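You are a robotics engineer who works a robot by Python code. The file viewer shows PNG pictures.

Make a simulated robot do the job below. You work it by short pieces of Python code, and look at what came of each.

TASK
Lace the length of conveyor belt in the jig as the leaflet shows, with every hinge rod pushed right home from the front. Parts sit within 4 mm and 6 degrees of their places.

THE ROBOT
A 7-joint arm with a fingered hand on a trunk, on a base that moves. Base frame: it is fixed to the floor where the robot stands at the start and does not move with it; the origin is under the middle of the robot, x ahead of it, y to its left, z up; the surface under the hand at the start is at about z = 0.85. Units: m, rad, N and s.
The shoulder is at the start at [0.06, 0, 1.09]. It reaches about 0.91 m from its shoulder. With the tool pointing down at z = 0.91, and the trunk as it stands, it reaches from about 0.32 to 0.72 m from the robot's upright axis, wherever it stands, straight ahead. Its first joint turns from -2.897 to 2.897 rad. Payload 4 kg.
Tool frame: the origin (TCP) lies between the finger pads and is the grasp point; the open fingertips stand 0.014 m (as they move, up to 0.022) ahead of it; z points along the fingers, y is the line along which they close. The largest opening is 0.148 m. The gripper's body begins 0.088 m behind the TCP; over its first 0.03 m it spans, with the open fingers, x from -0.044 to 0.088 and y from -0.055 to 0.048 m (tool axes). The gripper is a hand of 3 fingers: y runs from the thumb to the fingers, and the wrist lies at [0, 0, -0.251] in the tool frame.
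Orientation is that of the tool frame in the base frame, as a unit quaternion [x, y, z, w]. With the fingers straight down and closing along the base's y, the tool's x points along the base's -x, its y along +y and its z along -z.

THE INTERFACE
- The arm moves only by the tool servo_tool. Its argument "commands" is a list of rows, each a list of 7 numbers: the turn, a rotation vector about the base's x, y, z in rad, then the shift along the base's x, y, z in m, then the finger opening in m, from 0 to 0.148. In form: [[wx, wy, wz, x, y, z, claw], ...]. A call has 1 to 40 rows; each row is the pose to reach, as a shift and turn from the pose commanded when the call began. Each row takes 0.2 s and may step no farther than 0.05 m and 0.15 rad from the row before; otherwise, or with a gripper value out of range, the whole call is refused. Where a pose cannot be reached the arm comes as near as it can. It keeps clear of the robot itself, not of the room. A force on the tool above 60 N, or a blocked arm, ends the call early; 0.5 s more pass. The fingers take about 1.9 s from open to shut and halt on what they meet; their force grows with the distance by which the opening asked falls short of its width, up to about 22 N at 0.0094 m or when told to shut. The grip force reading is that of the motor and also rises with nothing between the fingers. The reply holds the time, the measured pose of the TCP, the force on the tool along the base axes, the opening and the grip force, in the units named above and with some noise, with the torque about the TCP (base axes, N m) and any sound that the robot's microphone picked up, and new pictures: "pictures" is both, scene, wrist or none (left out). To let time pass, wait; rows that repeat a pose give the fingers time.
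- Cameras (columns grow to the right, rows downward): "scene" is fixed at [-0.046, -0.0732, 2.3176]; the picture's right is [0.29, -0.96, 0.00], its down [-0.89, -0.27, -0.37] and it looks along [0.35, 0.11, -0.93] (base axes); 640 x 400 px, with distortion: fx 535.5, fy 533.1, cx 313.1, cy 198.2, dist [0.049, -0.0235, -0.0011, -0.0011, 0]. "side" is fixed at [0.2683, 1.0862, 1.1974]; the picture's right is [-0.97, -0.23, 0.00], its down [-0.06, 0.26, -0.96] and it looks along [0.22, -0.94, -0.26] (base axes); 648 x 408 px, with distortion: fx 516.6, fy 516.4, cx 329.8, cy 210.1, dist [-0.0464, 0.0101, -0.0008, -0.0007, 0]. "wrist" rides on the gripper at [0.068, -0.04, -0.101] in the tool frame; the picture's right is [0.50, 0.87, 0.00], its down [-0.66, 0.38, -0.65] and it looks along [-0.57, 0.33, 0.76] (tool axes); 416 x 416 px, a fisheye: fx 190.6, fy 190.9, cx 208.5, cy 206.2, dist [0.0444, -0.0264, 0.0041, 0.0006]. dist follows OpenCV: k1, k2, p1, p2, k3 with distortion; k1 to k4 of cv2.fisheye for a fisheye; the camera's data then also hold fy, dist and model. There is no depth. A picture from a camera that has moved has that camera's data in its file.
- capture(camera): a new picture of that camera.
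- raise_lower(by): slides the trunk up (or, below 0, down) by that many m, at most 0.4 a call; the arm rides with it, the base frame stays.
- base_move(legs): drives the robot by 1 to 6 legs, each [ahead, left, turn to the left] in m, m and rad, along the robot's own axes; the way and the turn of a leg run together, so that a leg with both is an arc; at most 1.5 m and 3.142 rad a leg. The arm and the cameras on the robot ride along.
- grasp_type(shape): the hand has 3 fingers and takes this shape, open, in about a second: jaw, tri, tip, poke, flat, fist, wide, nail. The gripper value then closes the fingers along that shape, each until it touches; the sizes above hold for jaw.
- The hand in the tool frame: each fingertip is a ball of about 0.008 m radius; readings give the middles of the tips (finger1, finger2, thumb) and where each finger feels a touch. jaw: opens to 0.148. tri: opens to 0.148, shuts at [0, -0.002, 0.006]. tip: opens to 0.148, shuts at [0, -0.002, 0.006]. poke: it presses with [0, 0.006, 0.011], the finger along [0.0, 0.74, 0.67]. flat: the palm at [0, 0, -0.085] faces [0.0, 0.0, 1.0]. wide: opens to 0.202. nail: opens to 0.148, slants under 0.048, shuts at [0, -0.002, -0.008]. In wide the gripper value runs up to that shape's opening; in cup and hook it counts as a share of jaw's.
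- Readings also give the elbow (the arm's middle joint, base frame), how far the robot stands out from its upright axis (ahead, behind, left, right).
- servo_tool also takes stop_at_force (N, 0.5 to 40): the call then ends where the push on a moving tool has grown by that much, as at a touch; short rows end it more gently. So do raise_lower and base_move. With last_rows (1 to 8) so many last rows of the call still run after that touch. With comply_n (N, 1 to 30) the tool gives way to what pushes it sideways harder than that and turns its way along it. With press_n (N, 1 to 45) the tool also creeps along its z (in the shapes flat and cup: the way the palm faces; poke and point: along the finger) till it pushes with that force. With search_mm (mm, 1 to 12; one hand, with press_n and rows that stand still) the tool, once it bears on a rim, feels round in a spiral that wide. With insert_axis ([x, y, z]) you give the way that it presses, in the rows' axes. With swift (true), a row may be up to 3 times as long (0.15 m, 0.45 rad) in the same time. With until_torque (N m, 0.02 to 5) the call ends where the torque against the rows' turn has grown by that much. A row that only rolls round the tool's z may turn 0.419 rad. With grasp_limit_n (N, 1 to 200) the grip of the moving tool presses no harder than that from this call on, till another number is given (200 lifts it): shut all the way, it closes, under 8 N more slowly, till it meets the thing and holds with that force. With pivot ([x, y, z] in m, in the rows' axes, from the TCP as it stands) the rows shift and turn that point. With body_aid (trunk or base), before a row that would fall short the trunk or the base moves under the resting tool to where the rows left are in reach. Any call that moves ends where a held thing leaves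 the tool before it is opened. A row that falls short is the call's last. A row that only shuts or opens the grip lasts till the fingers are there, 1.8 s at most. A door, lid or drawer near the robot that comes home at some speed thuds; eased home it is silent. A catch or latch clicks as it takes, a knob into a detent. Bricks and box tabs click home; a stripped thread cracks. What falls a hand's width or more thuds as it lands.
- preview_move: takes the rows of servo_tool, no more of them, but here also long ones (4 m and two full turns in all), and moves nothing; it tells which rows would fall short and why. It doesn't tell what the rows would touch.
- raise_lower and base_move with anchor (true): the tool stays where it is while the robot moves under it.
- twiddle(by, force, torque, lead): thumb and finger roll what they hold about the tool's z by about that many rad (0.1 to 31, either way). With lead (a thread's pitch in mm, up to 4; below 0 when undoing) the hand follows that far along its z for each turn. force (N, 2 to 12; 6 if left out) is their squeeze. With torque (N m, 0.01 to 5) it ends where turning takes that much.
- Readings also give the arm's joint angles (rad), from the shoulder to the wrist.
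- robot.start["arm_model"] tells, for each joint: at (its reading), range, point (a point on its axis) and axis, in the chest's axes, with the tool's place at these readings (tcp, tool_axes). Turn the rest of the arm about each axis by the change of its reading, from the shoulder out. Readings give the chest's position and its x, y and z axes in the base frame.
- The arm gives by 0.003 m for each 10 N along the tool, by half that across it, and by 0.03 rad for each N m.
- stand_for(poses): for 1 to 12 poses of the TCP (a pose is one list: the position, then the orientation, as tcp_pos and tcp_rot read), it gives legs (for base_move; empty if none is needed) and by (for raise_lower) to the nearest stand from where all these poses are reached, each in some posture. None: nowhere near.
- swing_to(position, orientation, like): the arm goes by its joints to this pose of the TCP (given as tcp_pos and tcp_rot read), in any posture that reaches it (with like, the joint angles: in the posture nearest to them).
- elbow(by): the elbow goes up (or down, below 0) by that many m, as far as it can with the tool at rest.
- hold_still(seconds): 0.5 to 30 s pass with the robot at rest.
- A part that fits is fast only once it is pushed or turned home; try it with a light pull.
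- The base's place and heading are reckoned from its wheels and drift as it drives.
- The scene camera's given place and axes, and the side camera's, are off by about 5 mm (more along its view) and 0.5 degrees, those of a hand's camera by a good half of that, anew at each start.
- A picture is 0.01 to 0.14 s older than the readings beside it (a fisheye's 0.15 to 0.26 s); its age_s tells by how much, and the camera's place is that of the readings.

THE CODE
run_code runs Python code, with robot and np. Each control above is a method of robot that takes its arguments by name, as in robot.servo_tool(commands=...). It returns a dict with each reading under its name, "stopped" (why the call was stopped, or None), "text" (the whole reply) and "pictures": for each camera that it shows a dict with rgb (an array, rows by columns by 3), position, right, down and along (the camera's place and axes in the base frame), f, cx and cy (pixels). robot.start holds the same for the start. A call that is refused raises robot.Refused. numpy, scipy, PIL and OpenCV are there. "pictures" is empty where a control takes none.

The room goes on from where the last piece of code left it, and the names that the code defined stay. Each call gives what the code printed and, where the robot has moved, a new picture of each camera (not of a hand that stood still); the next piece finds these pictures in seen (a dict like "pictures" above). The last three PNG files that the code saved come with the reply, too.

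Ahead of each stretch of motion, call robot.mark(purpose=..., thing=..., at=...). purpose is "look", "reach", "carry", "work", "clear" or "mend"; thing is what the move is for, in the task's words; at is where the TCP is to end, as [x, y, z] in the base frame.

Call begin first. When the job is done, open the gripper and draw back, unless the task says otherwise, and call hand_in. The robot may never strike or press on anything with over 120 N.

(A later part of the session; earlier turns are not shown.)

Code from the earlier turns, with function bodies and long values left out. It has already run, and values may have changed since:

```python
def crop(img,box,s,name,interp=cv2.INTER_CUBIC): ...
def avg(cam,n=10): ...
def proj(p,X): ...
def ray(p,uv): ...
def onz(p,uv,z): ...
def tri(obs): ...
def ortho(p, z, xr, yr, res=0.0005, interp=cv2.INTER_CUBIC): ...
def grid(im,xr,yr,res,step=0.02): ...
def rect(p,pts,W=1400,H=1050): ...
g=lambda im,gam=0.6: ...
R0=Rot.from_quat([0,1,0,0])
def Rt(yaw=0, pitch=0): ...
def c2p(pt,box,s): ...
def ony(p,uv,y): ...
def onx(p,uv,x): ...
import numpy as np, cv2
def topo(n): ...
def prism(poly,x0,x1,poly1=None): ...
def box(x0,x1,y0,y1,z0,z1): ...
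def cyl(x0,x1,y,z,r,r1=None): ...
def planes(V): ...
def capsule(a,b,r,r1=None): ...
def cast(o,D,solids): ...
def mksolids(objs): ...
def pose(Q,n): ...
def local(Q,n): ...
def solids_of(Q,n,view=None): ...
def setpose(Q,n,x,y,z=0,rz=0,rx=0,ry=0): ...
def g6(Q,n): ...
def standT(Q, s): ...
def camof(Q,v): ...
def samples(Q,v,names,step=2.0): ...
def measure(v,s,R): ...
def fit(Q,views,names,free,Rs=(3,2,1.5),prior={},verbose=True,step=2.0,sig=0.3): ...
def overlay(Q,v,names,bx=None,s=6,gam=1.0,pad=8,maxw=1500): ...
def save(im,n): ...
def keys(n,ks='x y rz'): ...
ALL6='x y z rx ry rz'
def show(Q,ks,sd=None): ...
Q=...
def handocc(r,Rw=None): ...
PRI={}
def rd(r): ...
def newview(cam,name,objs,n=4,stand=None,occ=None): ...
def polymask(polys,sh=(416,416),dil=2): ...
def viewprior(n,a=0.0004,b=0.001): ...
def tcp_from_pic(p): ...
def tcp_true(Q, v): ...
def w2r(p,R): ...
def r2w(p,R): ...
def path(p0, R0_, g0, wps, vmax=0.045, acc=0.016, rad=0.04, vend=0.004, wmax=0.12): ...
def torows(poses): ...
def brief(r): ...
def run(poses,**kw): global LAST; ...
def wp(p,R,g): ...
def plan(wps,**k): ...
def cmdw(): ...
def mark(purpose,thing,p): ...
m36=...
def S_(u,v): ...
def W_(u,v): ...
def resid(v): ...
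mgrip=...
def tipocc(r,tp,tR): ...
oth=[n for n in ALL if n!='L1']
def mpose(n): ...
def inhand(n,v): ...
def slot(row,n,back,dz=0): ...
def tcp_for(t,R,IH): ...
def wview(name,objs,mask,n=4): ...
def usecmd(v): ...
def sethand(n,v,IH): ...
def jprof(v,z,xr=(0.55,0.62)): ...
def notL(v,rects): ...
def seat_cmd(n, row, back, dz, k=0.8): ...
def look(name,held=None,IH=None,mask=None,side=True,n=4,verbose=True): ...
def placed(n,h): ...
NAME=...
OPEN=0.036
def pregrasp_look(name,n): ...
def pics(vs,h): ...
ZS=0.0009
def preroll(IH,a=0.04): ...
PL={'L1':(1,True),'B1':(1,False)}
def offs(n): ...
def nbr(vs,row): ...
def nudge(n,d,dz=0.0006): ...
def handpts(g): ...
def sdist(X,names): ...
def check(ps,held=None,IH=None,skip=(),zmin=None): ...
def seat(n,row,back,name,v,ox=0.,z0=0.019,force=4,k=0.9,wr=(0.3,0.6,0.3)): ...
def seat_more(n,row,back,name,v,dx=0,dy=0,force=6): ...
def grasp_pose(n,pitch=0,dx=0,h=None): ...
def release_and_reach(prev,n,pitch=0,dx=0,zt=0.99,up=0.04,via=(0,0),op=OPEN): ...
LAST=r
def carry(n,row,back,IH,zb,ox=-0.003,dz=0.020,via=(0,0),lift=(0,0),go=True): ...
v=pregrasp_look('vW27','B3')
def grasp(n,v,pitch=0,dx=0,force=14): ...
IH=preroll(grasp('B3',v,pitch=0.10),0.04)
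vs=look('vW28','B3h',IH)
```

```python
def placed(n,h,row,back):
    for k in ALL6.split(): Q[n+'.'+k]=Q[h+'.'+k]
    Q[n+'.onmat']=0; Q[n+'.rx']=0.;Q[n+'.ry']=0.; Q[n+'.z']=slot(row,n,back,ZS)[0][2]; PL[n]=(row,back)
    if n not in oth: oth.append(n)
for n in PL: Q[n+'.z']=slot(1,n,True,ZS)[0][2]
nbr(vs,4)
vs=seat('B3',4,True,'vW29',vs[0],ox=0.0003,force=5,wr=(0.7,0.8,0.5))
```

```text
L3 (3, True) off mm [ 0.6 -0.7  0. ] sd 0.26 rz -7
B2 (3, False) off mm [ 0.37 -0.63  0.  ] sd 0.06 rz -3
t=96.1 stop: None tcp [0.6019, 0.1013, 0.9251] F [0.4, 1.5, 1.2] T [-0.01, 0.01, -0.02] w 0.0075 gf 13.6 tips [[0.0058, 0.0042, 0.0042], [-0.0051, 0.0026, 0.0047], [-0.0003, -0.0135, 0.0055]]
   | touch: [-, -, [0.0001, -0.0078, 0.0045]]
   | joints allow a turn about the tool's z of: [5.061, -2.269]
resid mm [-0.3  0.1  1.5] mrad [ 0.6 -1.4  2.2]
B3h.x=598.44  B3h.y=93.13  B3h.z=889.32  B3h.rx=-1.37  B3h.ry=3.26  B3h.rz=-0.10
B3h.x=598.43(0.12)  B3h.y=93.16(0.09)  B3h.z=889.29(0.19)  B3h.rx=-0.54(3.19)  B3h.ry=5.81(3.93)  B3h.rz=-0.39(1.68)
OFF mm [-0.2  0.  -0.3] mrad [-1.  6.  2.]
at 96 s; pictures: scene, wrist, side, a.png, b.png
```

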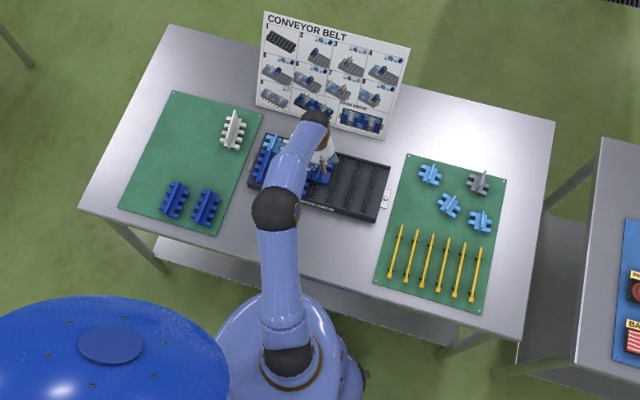

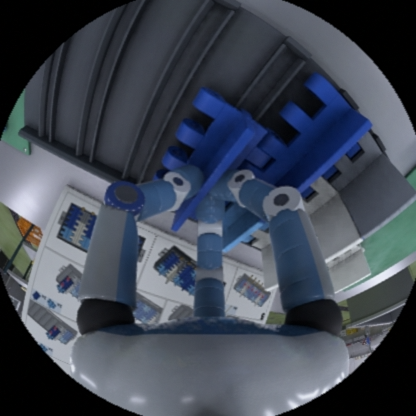

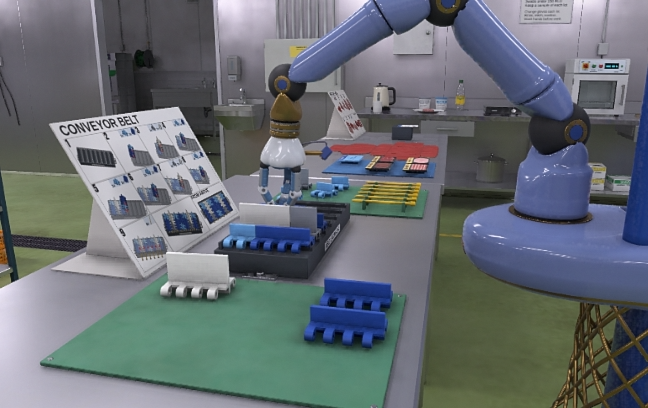

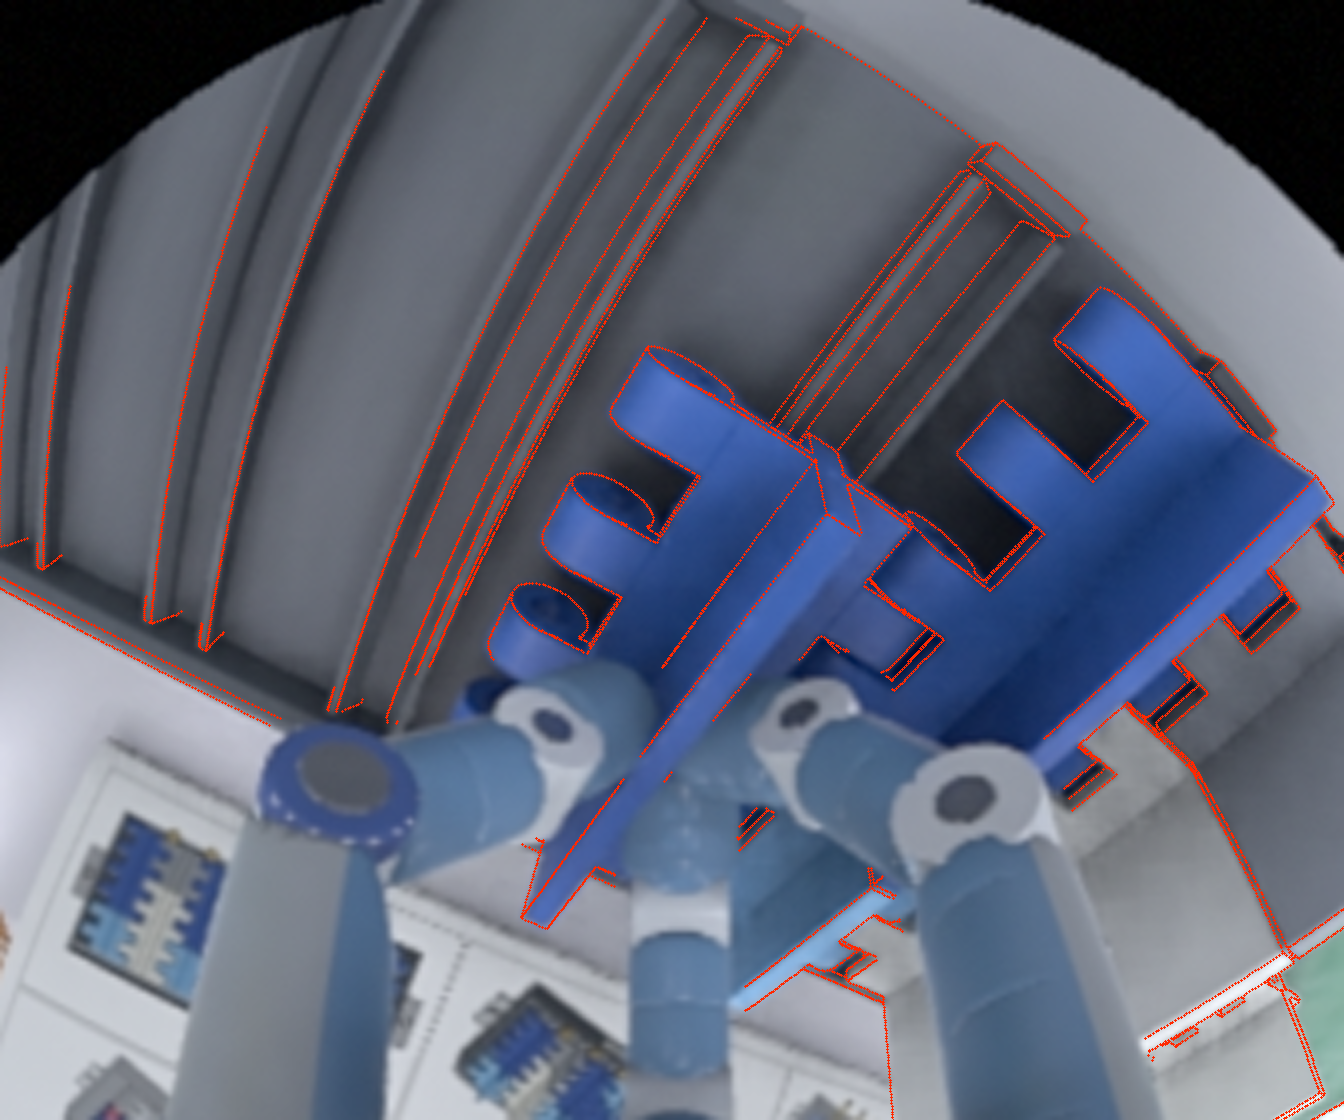

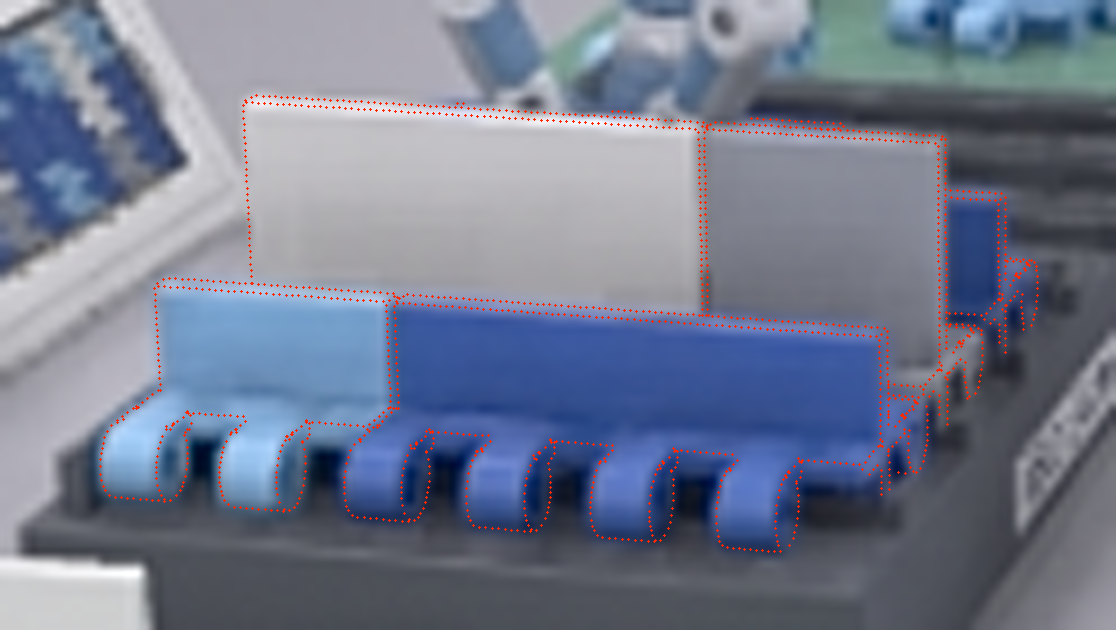

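```python
def quality(v,n):
    s=samples(Q,v,[n])[n]; measure(v,s,2.5); e=np.abs(((s['uv']-s['m'])*s['n']).sum(1)); w=s['w']*s['sil']
    return float((w*(e<0.8)*(s['ww']>0.15*s['w'])).sum()/w.sum())
def pregrasp_look(name,n,mask=None):
    objs=list(oth); v=wview(name,objs,m36 if mask is None else mask,4); ref=[a for a in objs if a!=n]
    fit(Q,[v],ref,viewprior(name,0.0015,0.005),Rs=(4,3,2,1.5),prior=PRI,verbose=False); e=resid(v); print('resid mm',(e[0]*1e3).round(1),'mrad',(e[1].as_rotvec()*1e3).round(1))
    v['occ']=tipocc(LAST,*tcp_true(Q,v)); old=g6(Q,n)
    sd=fit(Q,[v],[n],keys(n),Rs=(3,2,1.5),verbose=False); d=g6(Q,n)-old; q=quality(v,n); print(n,'moved mm/mrad',(d*1e3).round(1),'quality %.2f'%q)
    if q<0.7 or np.abs(d[:2]).max()>0.0015:
        save(overlay(Q,v,objs,bx=(0,0,416,330),s=3,gam=0.8),'a.png'); raise RuntimeError('part not where expected')
    return v
def pics(vs,h): save(overlay(Q,vs[0],oth+[h],bx=(90,50,340,270),s=4,gam=0.7),'a.png')
def brief(r):
    print('t=%.1f'%r['time_s'],'stop:',(r['stopped'] or '')[:60],'tcp',r['tcp_pos'],'F',r['contact_force'],'w',r['gripper_width'],'gf',r['grasp_force'])
    known=('time_s','tcp_pos','tcp_rot','contact_force','ft_torque','gripper_width','grasp_force','shape','fingertips','joint angles','elbow','trunk','robot x','stands out','chest','joints allow','stopped in row','touch','mean force')
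    for l in r['text'].split('\n'):
        if not l.startswith(known): print('   |',l)
placed('B3','B3h',4,True)
release_and_reach('B3','L4',zt=0.98)
v=pregrasp_look('vW30','L4')
IH=preroll(grasp('L4',v),0.04)
carry('L4',4,False,IH,zb=0.935,ox=-0.0035,via=(-0.012,-0.01))
vs=look('vW31','L4h',IH,verbose=False); print(slot(4,'L4',False,0.020)[0]); nbr(vs,4); pics(vs,'L4h')
```

```text
clear: hand -0.6 mm (B2) 1 rows
t=97.7 stop:  tcp [0.6022, 0.1012, 0.9246] F [0.1, 0.6, 0.6] w 0.0354 gf 0.1
clear: hand 1.5 mm (B3) 15 rows
every row is in reach
t=101.1 stop:  tcp [0.6043, -0.2842, 0.9313] F [0.2, -0.2, -0.8] w 0.035 gf 0.2
resid mm [-0.8 -0.4  2.5] mrad [-3.3  0.6 -1.8]
L4 moved mm/mrad [0.1 0.3 0.  0.  0.  1.2] quality 0.88
clear: hand 30.0 mm (L2) 4 rows
t=103.9 stop:  tcp [0.605, -0.285, 0.8925] F [-0.1, 0.4, -0.4] w 0.0044 gf 13.9
n 255 wmed px 0.29
in hand mm [-0.  -3.7 36.6] mrad [ -3.   2. -30.]
clear: hand 12.5 mm (B3), part 3.5 mm (B2 at [0.507 0.119 0.91 ]) 15 rows
every row is in reach
t=107.4 stop:  tcp [0.5217, 0.1006, 0.9447] F [0.6, 0.4, -0.4] w 0.0043 gf 14.1
resid mm [ 0.6  0.7 -0.4] mrad [ 2.2 -3.6  3.1]
L4h.x=519.62  L4h.y=94.07  L4h.z=908.22  L4h.rx=2.21  L4h.ry=-3.55  L4h.rz=0.77
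L4h.x=519.20(0.19)  L4h.y=94.39(0.11)  L4h.z=910.06(0.28)  L4h.rx=24.35(4.05)  L4h.ry=6.20(7.45)  L4h.rz=-34.51(3.22)
[0.52241755 0.09328353 0.9086697 ]
L3 (3, True) off mm [ 0.34 -0.23  0.  ] sd 0.23 rz -7
B2 (3, False) off mm [ 0.1  -0.57  0.  ] sd 0.11 rz -1
B3 (4, True) off mm [-0.45 -0.42  0.  ] sd 0.20 rz -0
at 107 s; pictures: scene, wrist, side, a.png
```

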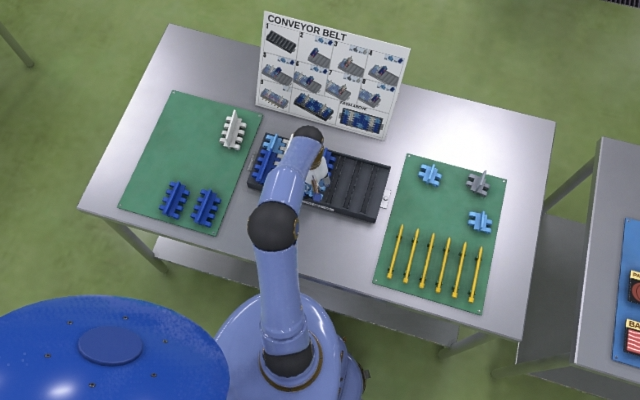

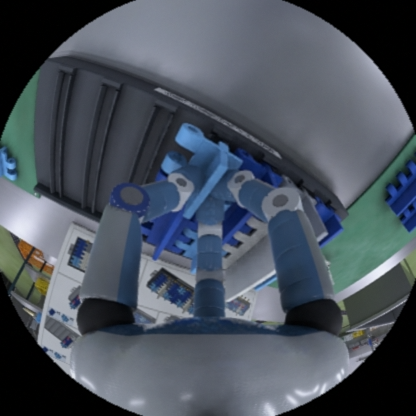

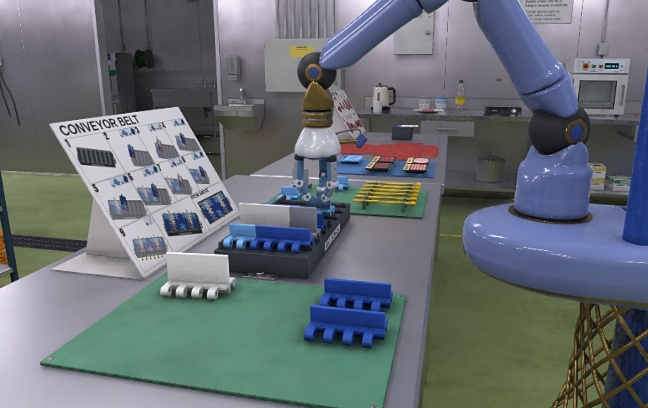

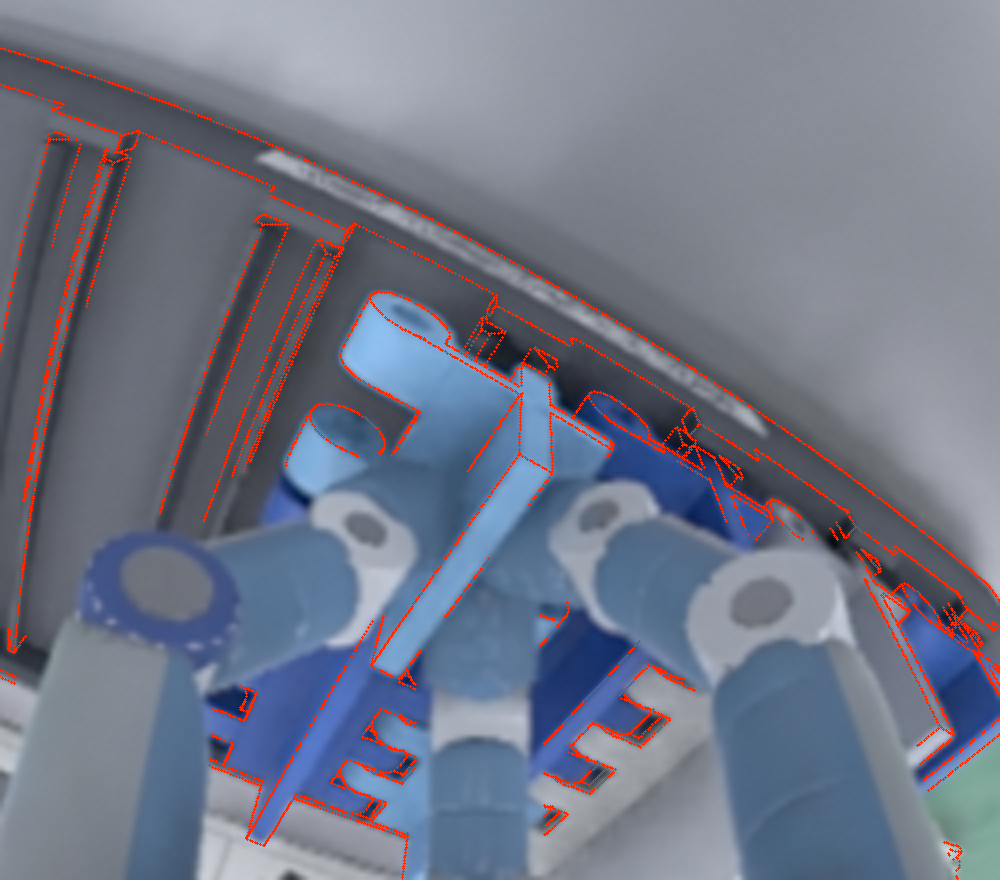

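```python
vs=seat('L4',4,False,'vW32',vs[0],ox=0.0,force=5,wr=(0.7,0.8,0.5))
```

```text
t=109.6 stop: stopped in row 7: the force on the tool changed by as much a tcp [0.5249, 0.1004, 0.9251] F [-0.9, 2.5, 1.3] w 0.0053 gf 13.8
   now at (world) [0.5212 0.0967 0.9245]
resid mm [ 0.6  0.6 -0.6] mrad [ 4.9 -5.6  2.1]
L4h.x=521.84  L4h.y=93.04  L4h.z=889.38  L4h.rx=5.06  L4h.ry=-1.54  L4h.rz=-3.31
L4h.x=521.74(0.23)  L4h.y=92.85(0.12)  L4h.z=889.34(0.36)  L4h.rx=-3.20(4.72)  L4h.ry=7.84(7.37)  L4h.rz=0.19(3.32)
OFF mm [-0.7 -0.4 -0.2] mrad [-3.  8.  2.]
at 110 s; pictures: scene, wrist, side, a.png
```

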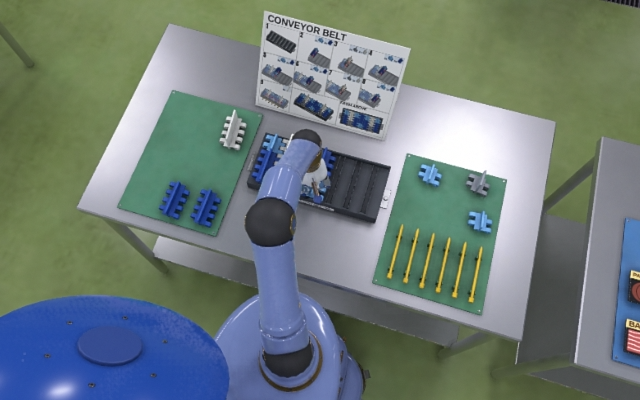

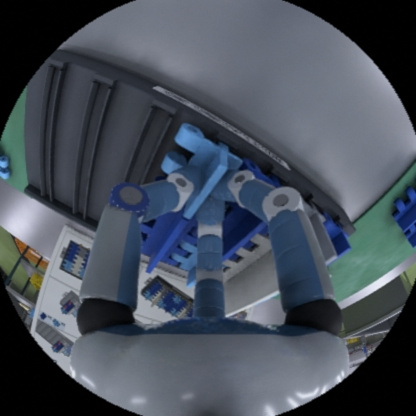

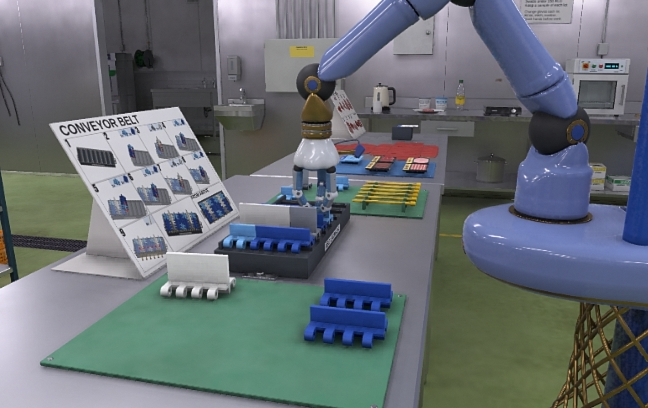

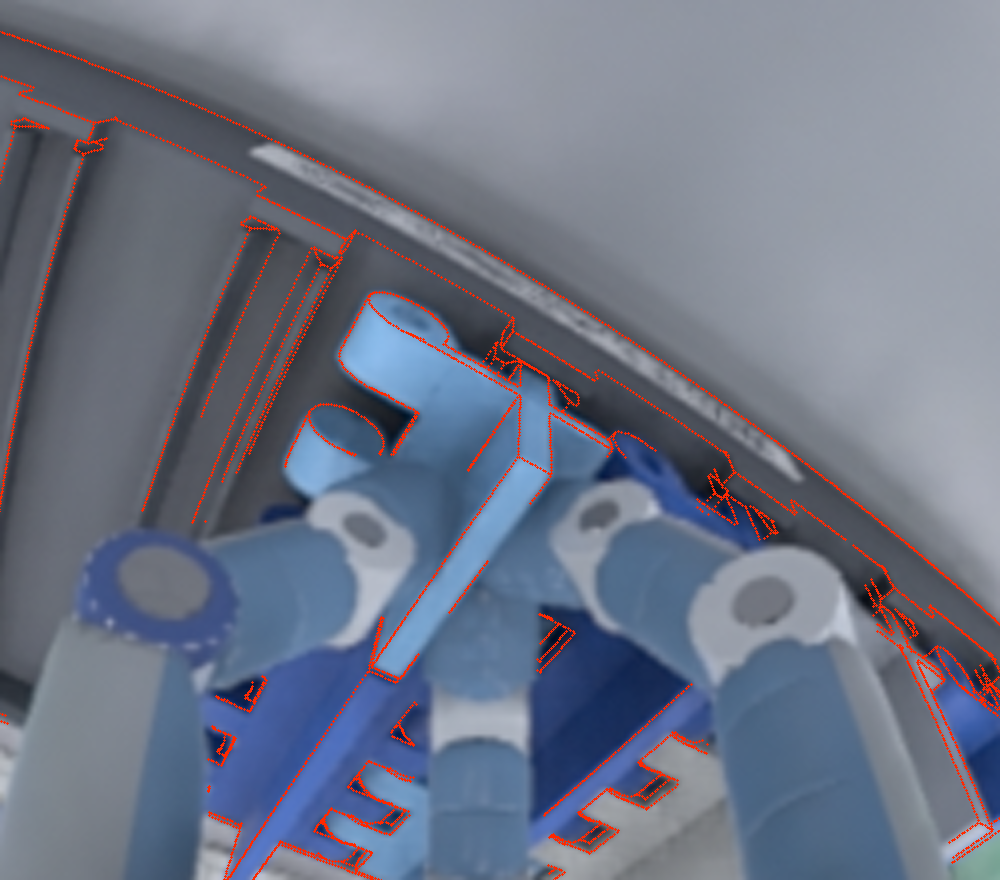

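```python
placed('L4','L4h',4,False)
def grasp(n,v,pitch=0,dx=0,force=14):
    ep,eR=resid(v); gp,gR=grasp_pose(n,pitch,dx); gp=gp-ep*[0.5,0.7,0]
    ps=plan([wp(gp,gR,OPEN)],acc=0.016); assert check(ps,skip=[n])>0.002
    ps+=[(ps[-1][0],ps[-1][1],0.0)]*2
    mark('reach',NAME[n[0]],gp); r=run(ps,grasp_limit_n=force)
    oth.remove(n); h=n+'h'; setpose(Q,h,Q[n+'.x'],Q[n+'.y'],Q['tz']+Q['mt'],Q[n+'.rz'])
    v=wview('g'+n,oth+[h],mgrip,3); fit(Q,[v],oth,viewprior('g'+n,0.0015,0.005),Rs=(4,3,2),prior=PRI,verbose=False); v['occ']=tipocc(LAST,*tcp_true(Q,v))
    sd=fit(Q,[v],[h],keys(h),Rs=(3,2,1.5),verbose=False); IH=inhand(h,v); print('in hand mm',(IH[0]*1e3).round(1),'mrad',((IH[1]*R0.inv()).as_rotvec()*1e3).round(0),'q %.2f'%quality(v,h))
    assert 0.003<LAST['gripper_width']<0.011 and LAST['grasp_force']>8 and 'touch' in LAST['text']
    return IH
release_and_reach('L4','L5',pitch=0.12,zt=0.98,via=(-0.005,0.015))
v=pregrasp_look('vW33','L5')
IH=preroll(grasp('L5',v,pitch=0.12),0.045)
carry('L5',5,True,IH,zb=0.935,ox=-0.003,via=(0,-0.012),lift=(-0.005,0.01))
vs=look('vW34','L5h',IH,verbose=False); print(slot(5,'L5',True,0.020)[0]); nbr(vs,5); pics(vs,'L5h')
```

```text
clear: hand 1.5 mm (B3) 1 rows
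t=111.1 stop:  tcp [0.5237, 0.0998, 0.924] F [0.2, -0.5, -0.3] w 0.0348 gf 0.1
clear: hand 3.7 mm (L4) 16 rows
every row is in reach
t=114.8 stop:  tcp [0.5767, -0.3785, 0.9322] F [0.4, 0.1, -0.6] w 0.0349 gf 0.2
resid mm [-2.2  0.4  0.6] mrad [-3.  -0.8  1.5]
L5 moved mm/mrad [-0.1  0.7  0.   0.   0.   0.9] quality 0.93
clear: hand 17.9 mm (MR) 4 rows
t=117.7 stop:  tcp [0.5795, -0.3785, 0.8925] F [1.0, -0.7, 0.5] w 0.0047 gf 14.4
in hand mm [ 4.7 -4.3 36.6] mrad [ -2. 122.  29.] q 0.90
clear: hand 23.7 mm (B3), part 3.5 mm (B3 at [0.609 0.068 0.91 ]) 16 rows
every row is in reach
t=121.4 stop:  tcp [0.6218, 0.0491, 0.9463] F [-0.4, 0.8, -0.7] w 0.0046 gf 13.4
resid mm [-1.2 -1.6  0.8] mrad [ 4.  -0.1  5. ]
L5h.x=619.72  L5h.y=40.78  L5h.z=909.42  L5h.rx=3.98  L5h.ry=-0.09  L5h.rz=2.75
L5h.x=619.61(0.22)  L5h.y=40.88(0.11)  L5h.z=910.96(0.29)  L5h.rx=9.44(4.17)  L5h.ry=-8.24(6.66)  L5h.rz=28.62(3.31)
[0.62390075 0.04225059 0.9086697 ]
B3 (4, True) off mm [-0.06 -0.38  0.  ] sd 0.06 rz 2
L4 (4, False) off mm [-0.69 -0.53  0.  ] sd 0.05 rz 0
at 121 s; pictures: scene, wrist, side, a.png
```

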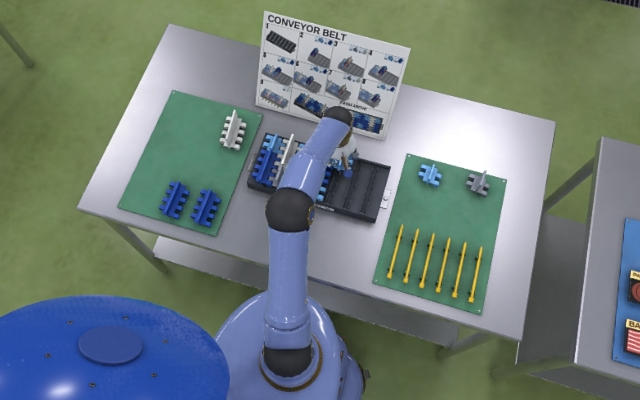

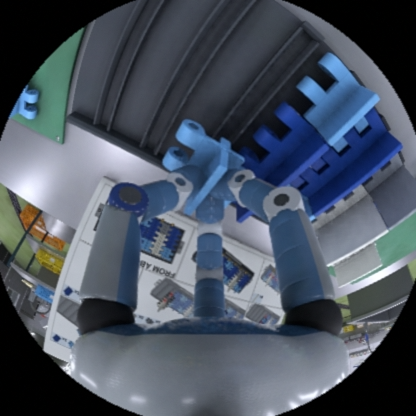

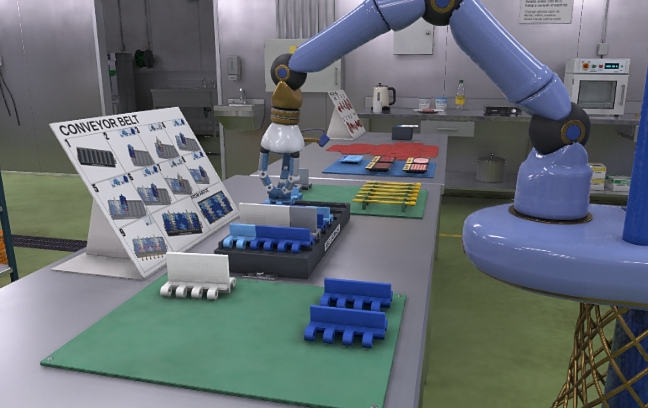

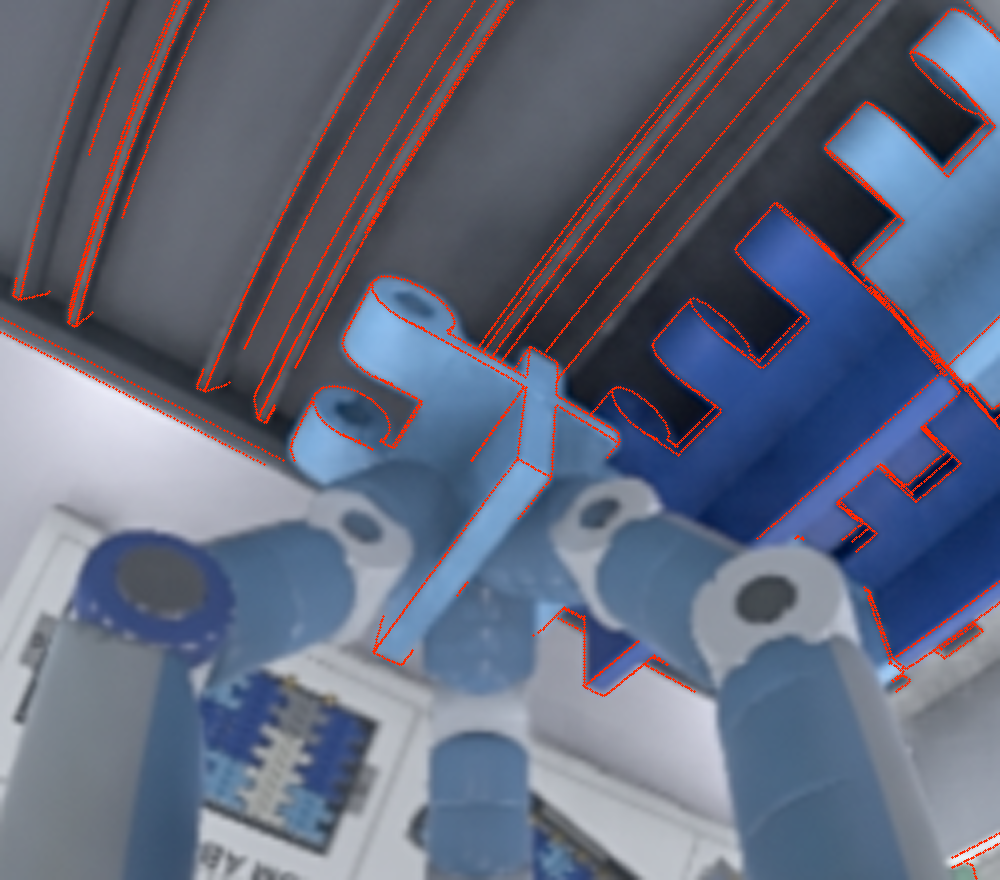

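```python
def seated(n,row,back):
    t,R=mpose(n+'h'); ts,Rs=slot(row,n,back,ZS); d=t-ts; a=(R*Rs.inv()).as_rotvec()
    assert abs(d[2])<0.0012 and abs(d[1])<0.0012 and (-0.0009 if back else -0.0015)<d[0]<0.0015 and np.abs(a).max()<0.03, 'not seated'
    placed(n,n+'h',row,back)
vs=seat('L5',5,True,'vW35',vs[0],ox=0.0001,force=5,wr=(0.6,0.7,0.5))
seated('L5',5,True)
release_and_reach('L5','B4',zt=1.0)
v=pregrasp_look('vW36','B4')
IH=preroll(grasp('B4',v),0.045)
carry('B4',5,False,IH,zb=0.972,ox=-0.0035,via=(-0.012,-0.002),lift=(0,-0.01))
vs=look('vW37','B4h',IH,verbose=False); print(slot(5,'B4',False,0.020)[0]); nbr(vs,5); pics(vs,'B4h')
```

```text
t=123.1 stop:  tcp [0.6277, 0.0496, 0.9246] F [-0.5, -0.1, 4.0] w 0.0047 gf 13.7
resid mm [-0.6 -0.6  2. ] mrad [-0.2 -2.5  5. ]
L5h.x=624.26  L5h.y=42.62  L5h.z=889.21  L5h.rx=-3.27  L5h.ry=-3.21  L5h.rz=-2.31
L5h.x=624.10(0.24)  L5h.y=42.37(0.11)  L5h.z=889.10(0.33)  L5h.rx=-5.25(4.26)  L5h.ry=5.20(6.24)  L5h.rz=4.65(3.40)
OFF mm [ 0.2  0.1 -0.5] mrad [-5.  5.  7.]
clear: hand -2.5 mm (B3) 1 rows
Traceback (most recent call last):
  File "code52", line 8, in <module>
    release_and_reach('L5','B4',zt=1.0)
    ~~~~~~~~~~~~~~~~~^^^^^^^^^^^^^^^^^^
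  File "code42", line 5, in release_and_reach
    ps=[wp(cp,cR,op)]; assert check(ps,skip=[prev])>-0.002; run(ps)
                              ^^^^^^^^^^^^^^^^^^^^^^^^^^^^
AssertionError
at 123 s; pictures: scene, wrist, side, a.png
```

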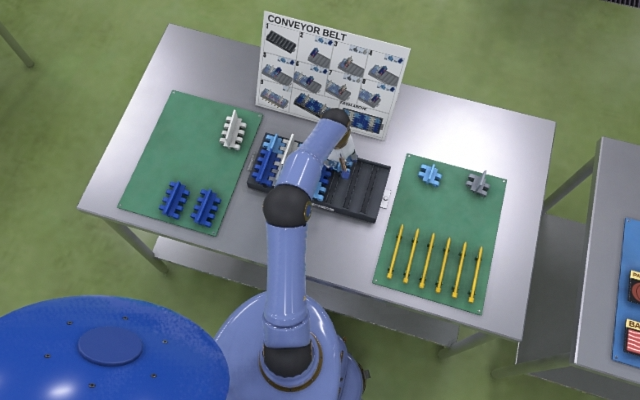

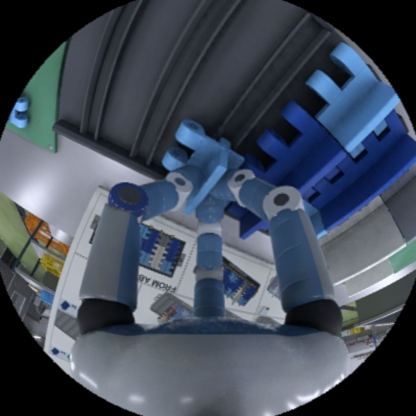

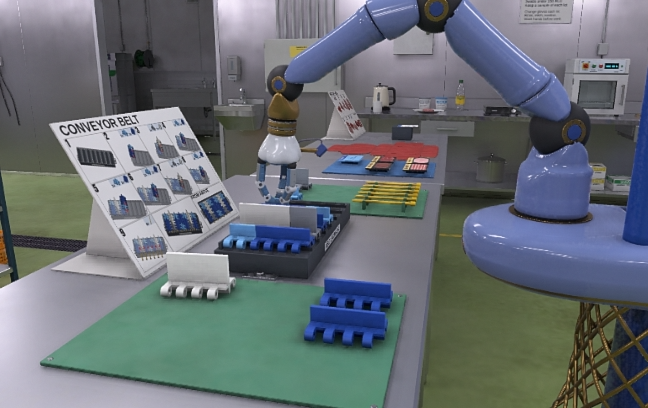

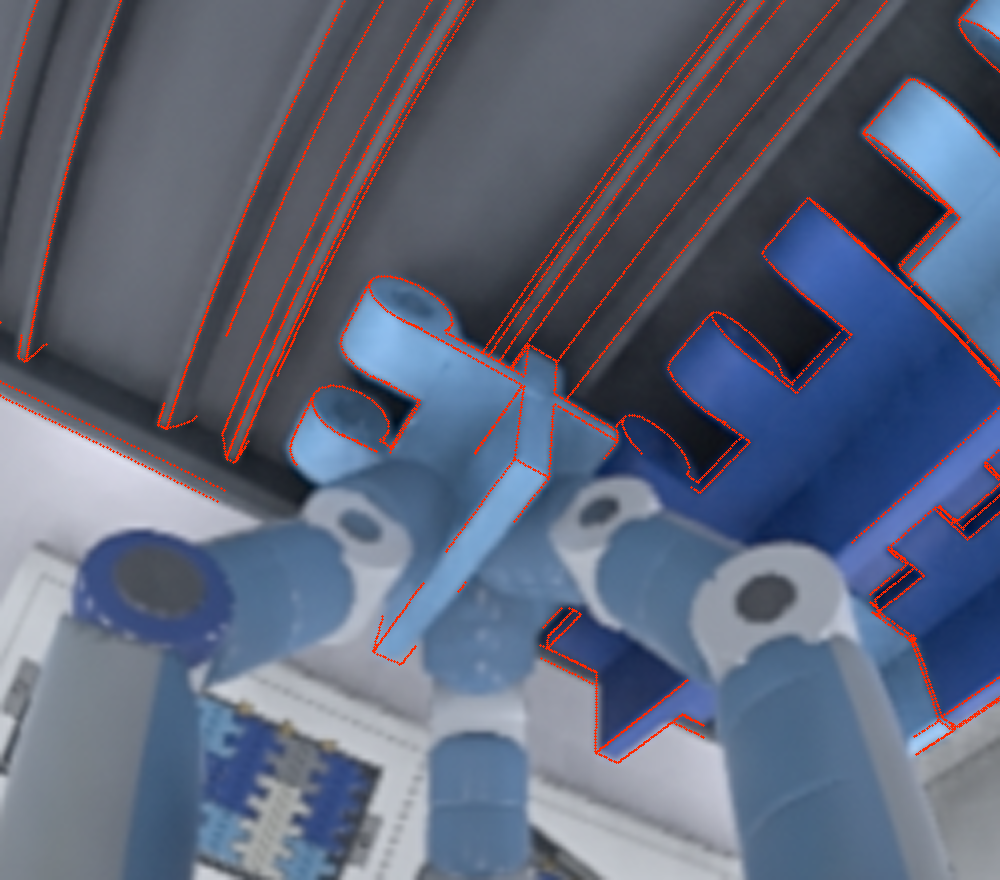

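```python
def release_and_reach(prev,n,pitch=0,dx=0,zt=0.99,up=0.04,via=(0,0),op=0.027):
    cp,cR=cmdw(); gp,gR=grasp_pose(n,pitch,dx); pre=gp+[0,0,up]
    mark('clear',NAME[prev[0]],cp+[0,0,0.05])
    ps=[wp(cp,cR,op)]; assert check(ps,skip=[prev])>-0.003; run(ps)
    zt=max(zt,cp[2]+0.055)
    ps=plan([wp([cp[0],cp[1],zt],cR,OPEN),wp([pre[0]+via[0],pre[1]+via[1],zt-0.015],gR,OPEN),wp(pre,gR,OPEN)],rad=0.03)
    c=min(check(ps,skip=[prev]),check(ps)+0.003); pv=robot.preview_move(commands=torows(ps))['text'].split('\n')[0]; print(pv); assert c>-0.001 and 'every row' in pv
    mark('reach',NAME[n[0]],gp)
    return run(ps)
release_and_reach('L5','B4',zt=1.0)
v=pregrasp_look('vW36','B4')
IH=preroll(grasp('B4',v),0.045)
carry('B4',5,False,IH,zb=0.972,ox=-0.0035,via=(-0.012,-0.002),lift=(0,-0.01))
vs=look('vW37','B4h',IH,verbose=False); print(slot(5,'B4',False,0.020)[0]); nbr(vs,5); pics(vs,'B4h')
```

```text
clear: hand -1.0 mm (B3) 1 rows
t=125.0 stop:  tcp [0.6278, 0.0498, 0.9243] F [-0.2, 0.3, -0.1] w 0.0271 gf 0.0
clear: hand 1.0 mm (B3) 18 rows
clear: hand 0.1 mm (L5) 18 rows
every row is in reach
t=129.2 stop:  tcp [0.3874, 0.4825, 0.9303] F [0.2, 0.7, -0.3] w 0.0362 gf 0.2
resid mm [ 0.2  0.6 -2.1] mrad [-0.2 -5.5  4.7]
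B4 moved mm/mrad [ 0.1  0.2  0.   0.   0.  -3.9] quality 0.91
clear: hand 989.5 mm (J) 4 rows
t=132.1 stop:  tcp [0.387, 0.4826, 0.8914] F [-0.2, -0.7, -0.1] w 0.0079 gf 13.7
in hand mm [ 0.2 -2.4 36.5] mrad [-1.  6. 11.] q 0.94
clear: hand 26.2 mm (B3), part 3.5 mm (B3 at [0.583 0.068 0.91 ]) 19 rows
every row is in reach
t=136.5 stop:  tcp [0.5454, 0.0476, 0.9457] F [-0.2, 0.1, -0.3] w 0.0068 gf 13.8
resid mm [ 0.2  0.5 -0.4] mrad [ 3.5 -2.7 -1.1]
B4h.x=544.45  B4h.y=43.08  B4h.z=908.27  B4h.rx=3.53  B4h.ry=-2.70  B4h.rz=-3.35
B4h.x=544.21(0.11)  B4h.y=42.53(0.10)  B4h.z=909.34(0.19)  B4h.rx=7.29(3.75)  B4h.ry=-1.40(3.50)  B4h.rz=-1.06(1.76)
[0.54770095 0.04242539 0.9086697 ]
B3 (4, True) off mm [ 0.21 -0.49  0.  ] sd 0.22 rz 2
L4 (4, False) off mm [-0.42 -0.58  0.  ] sd 0.10 rz -0
L5 (5, True) off mm [0.48 0.14 0.  ] sd 0.23 rz 5
at 136 s; pictures: scene, wrist, side, a.png
```

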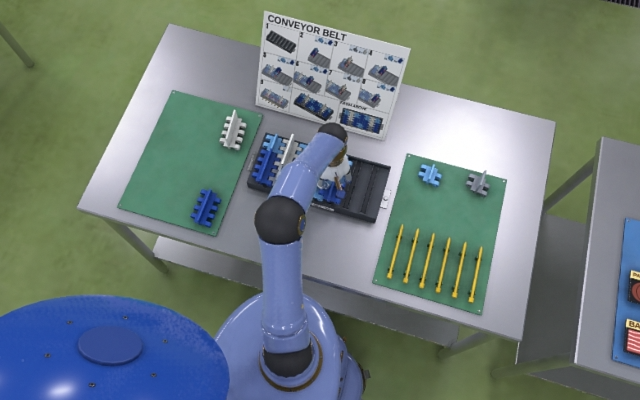

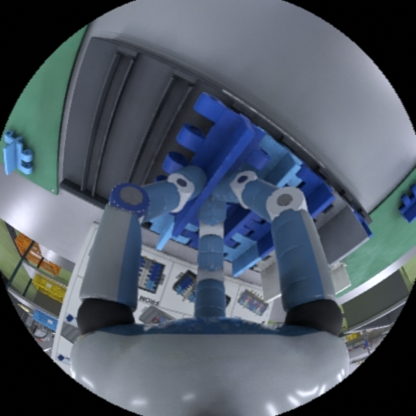

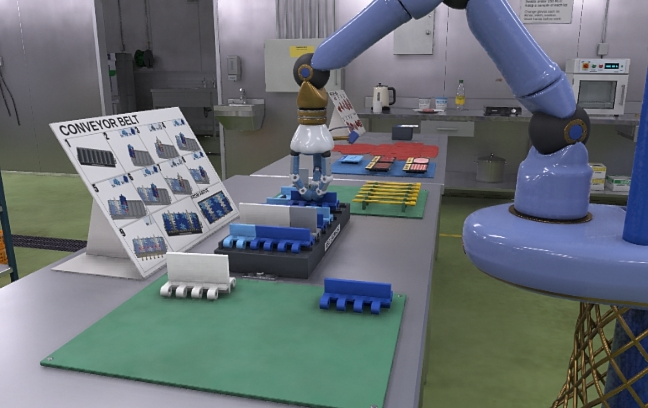

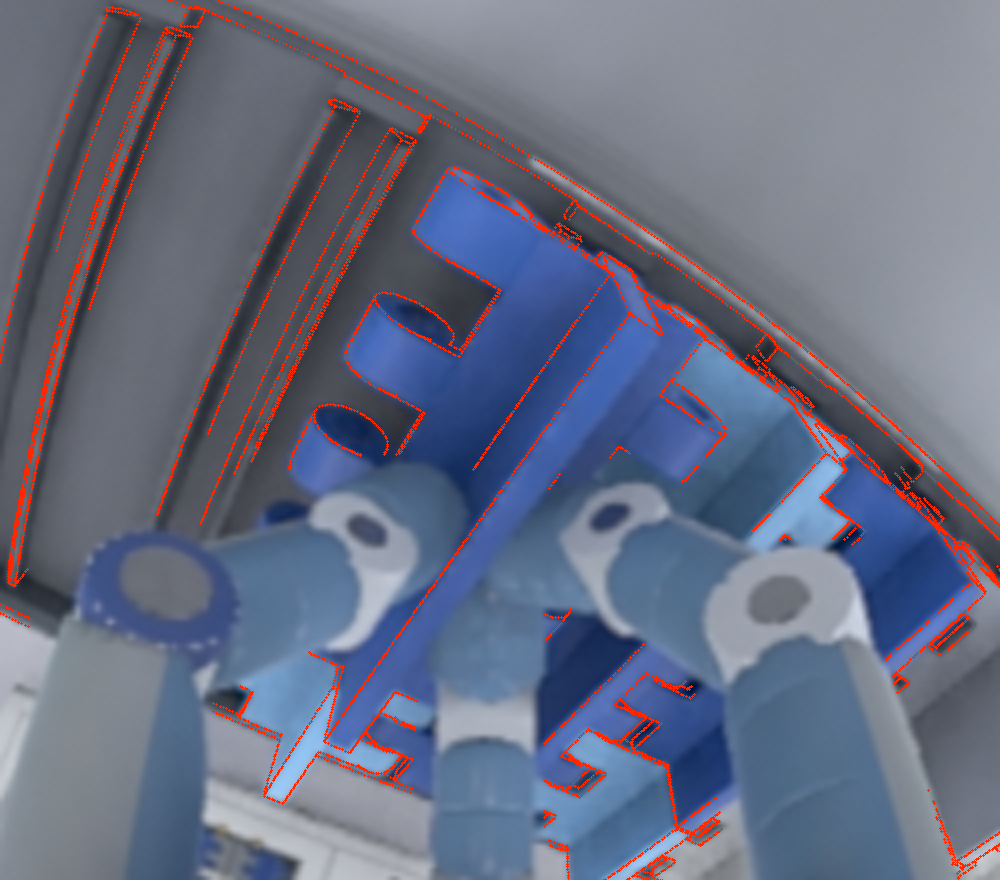

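```python
vs=seat('B4',5,False,'vW38',vs[0],ox=0.0001,force=5,wr=(0.6,0.7,0.5))
seated('B4',5,False)
release_and_reach('B4','W2',pitch=0.29,zt=1.005,up=0.046,via=(-0.012,-0.012))
v=pregrasp_look('vW39','W2')
IH=preroll(grasp('W2',v,pitch=0.29),0.045)
carry('W2',6,True,IH,zb=0.972,ox=-0.003,via=(0,-0.002),lift=(-0.012,-0.005))
vs=look('vW40','W2h',IH,verbose=False); print(slot(6,'W2',True,0.020)[0]); nbr(vs,6); pics(vs,'W2h')
```

```text
t=138.2 stop:  tcp [0.55, 0.049, 0.925] F [-1.2, -0.1, 2.0] w 0.0068 gf 14.6
resid mm [-0.4  0.6  1.6] mrad [ 1.5 -7.5  0.4]
B4h.x=547.50  B4h.y=42.57  B4h.z=889.40  B4h.rx=-1.24  B4h.ry=-4.97  B4h.rz=-0.84
B4h.x=547.59(0.11)  B4h.y=42.58(0.10)  B4h.z=890.26(0.20)  B4h.rx=0.99(3.61)  B4h.ry=-18.22(3.90)  B4h.rz=-4.43(1.86)
OFF mm [-0.1  0.2  0.7] mrad [  1. -18.  -2.]
clear: hand 3.0 mm (B3) 1 rows
t=139.5 stop:  tcp [0.55, 0.0479, 0.9244] F [0.1, 0.1, -0.5] w 0.0283 gf 0.1
clear: hand 4.9 mm (B3) 15 rows
clear: hand 0.9 mm (B4) 15 rows
every row is in reach
t=143.0 stop:  tcp [0.6453, 0.3955, 0.9467] F [-0.9, -0.4, 0.2] w 0.0361 gf 0.1
resid mm [ 0.6 -1.1  1.5] mrad [-4.  -5.1  4.8]
W2 moved mm/mrad [ 0.  -0.7  0.   0.   0.   0.8] quality 0.93
clear: hand 989.5 mm (J) 4 rows
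t=146.6 stop:  tcp [0.6439, 0.3963, 0.9005] F [0.5, -0.1, -0.6] w 0.0071 gf 14.4
in hand mm [13.2 -4.4 42.9] mrad [ -4. 297.   0.] q 0.80
clear: hand 25.5 mm (B4), part 3.5 mm (L5 at [0.634 0.017 0.91 ]) 18 rows
every row is in reach
t=150.8 stop:  tcp [0.5975, -0.0011, 0.9543] F [0.0, 0.0, -0.7] w 0.0069 gf 13.8
resid mm [-0.9 -1.7  0.6] mrad [-0.1 -3.   5.1]
W2h.x=594.67  W2h.y=-10.15  W2h.z=909.26  W2h.rx=-0.06  W2h.ry=-2.98  W2h.rz=2.78
W2h.x=593.91(0.11)  W2h.y=-10.84(0.07)  W2h.z=911.19(0.14)  W2h.rx=-2.34(1.65)  W2h.ry=-0.91(2.46)  W2h.rz=0.60(1.26)
[ 0.59838428 -0.00849101  0.9086697 ]
L5 (5, True) off mm [0.37 0.17 0.  ] sd 0.29 rz 5
B4 (5, False) off mm [ 0.02 -0.34  0.  ] sd 0.06 rz 1
at 151 s; pictures: scene, wrist, side, a.png
```

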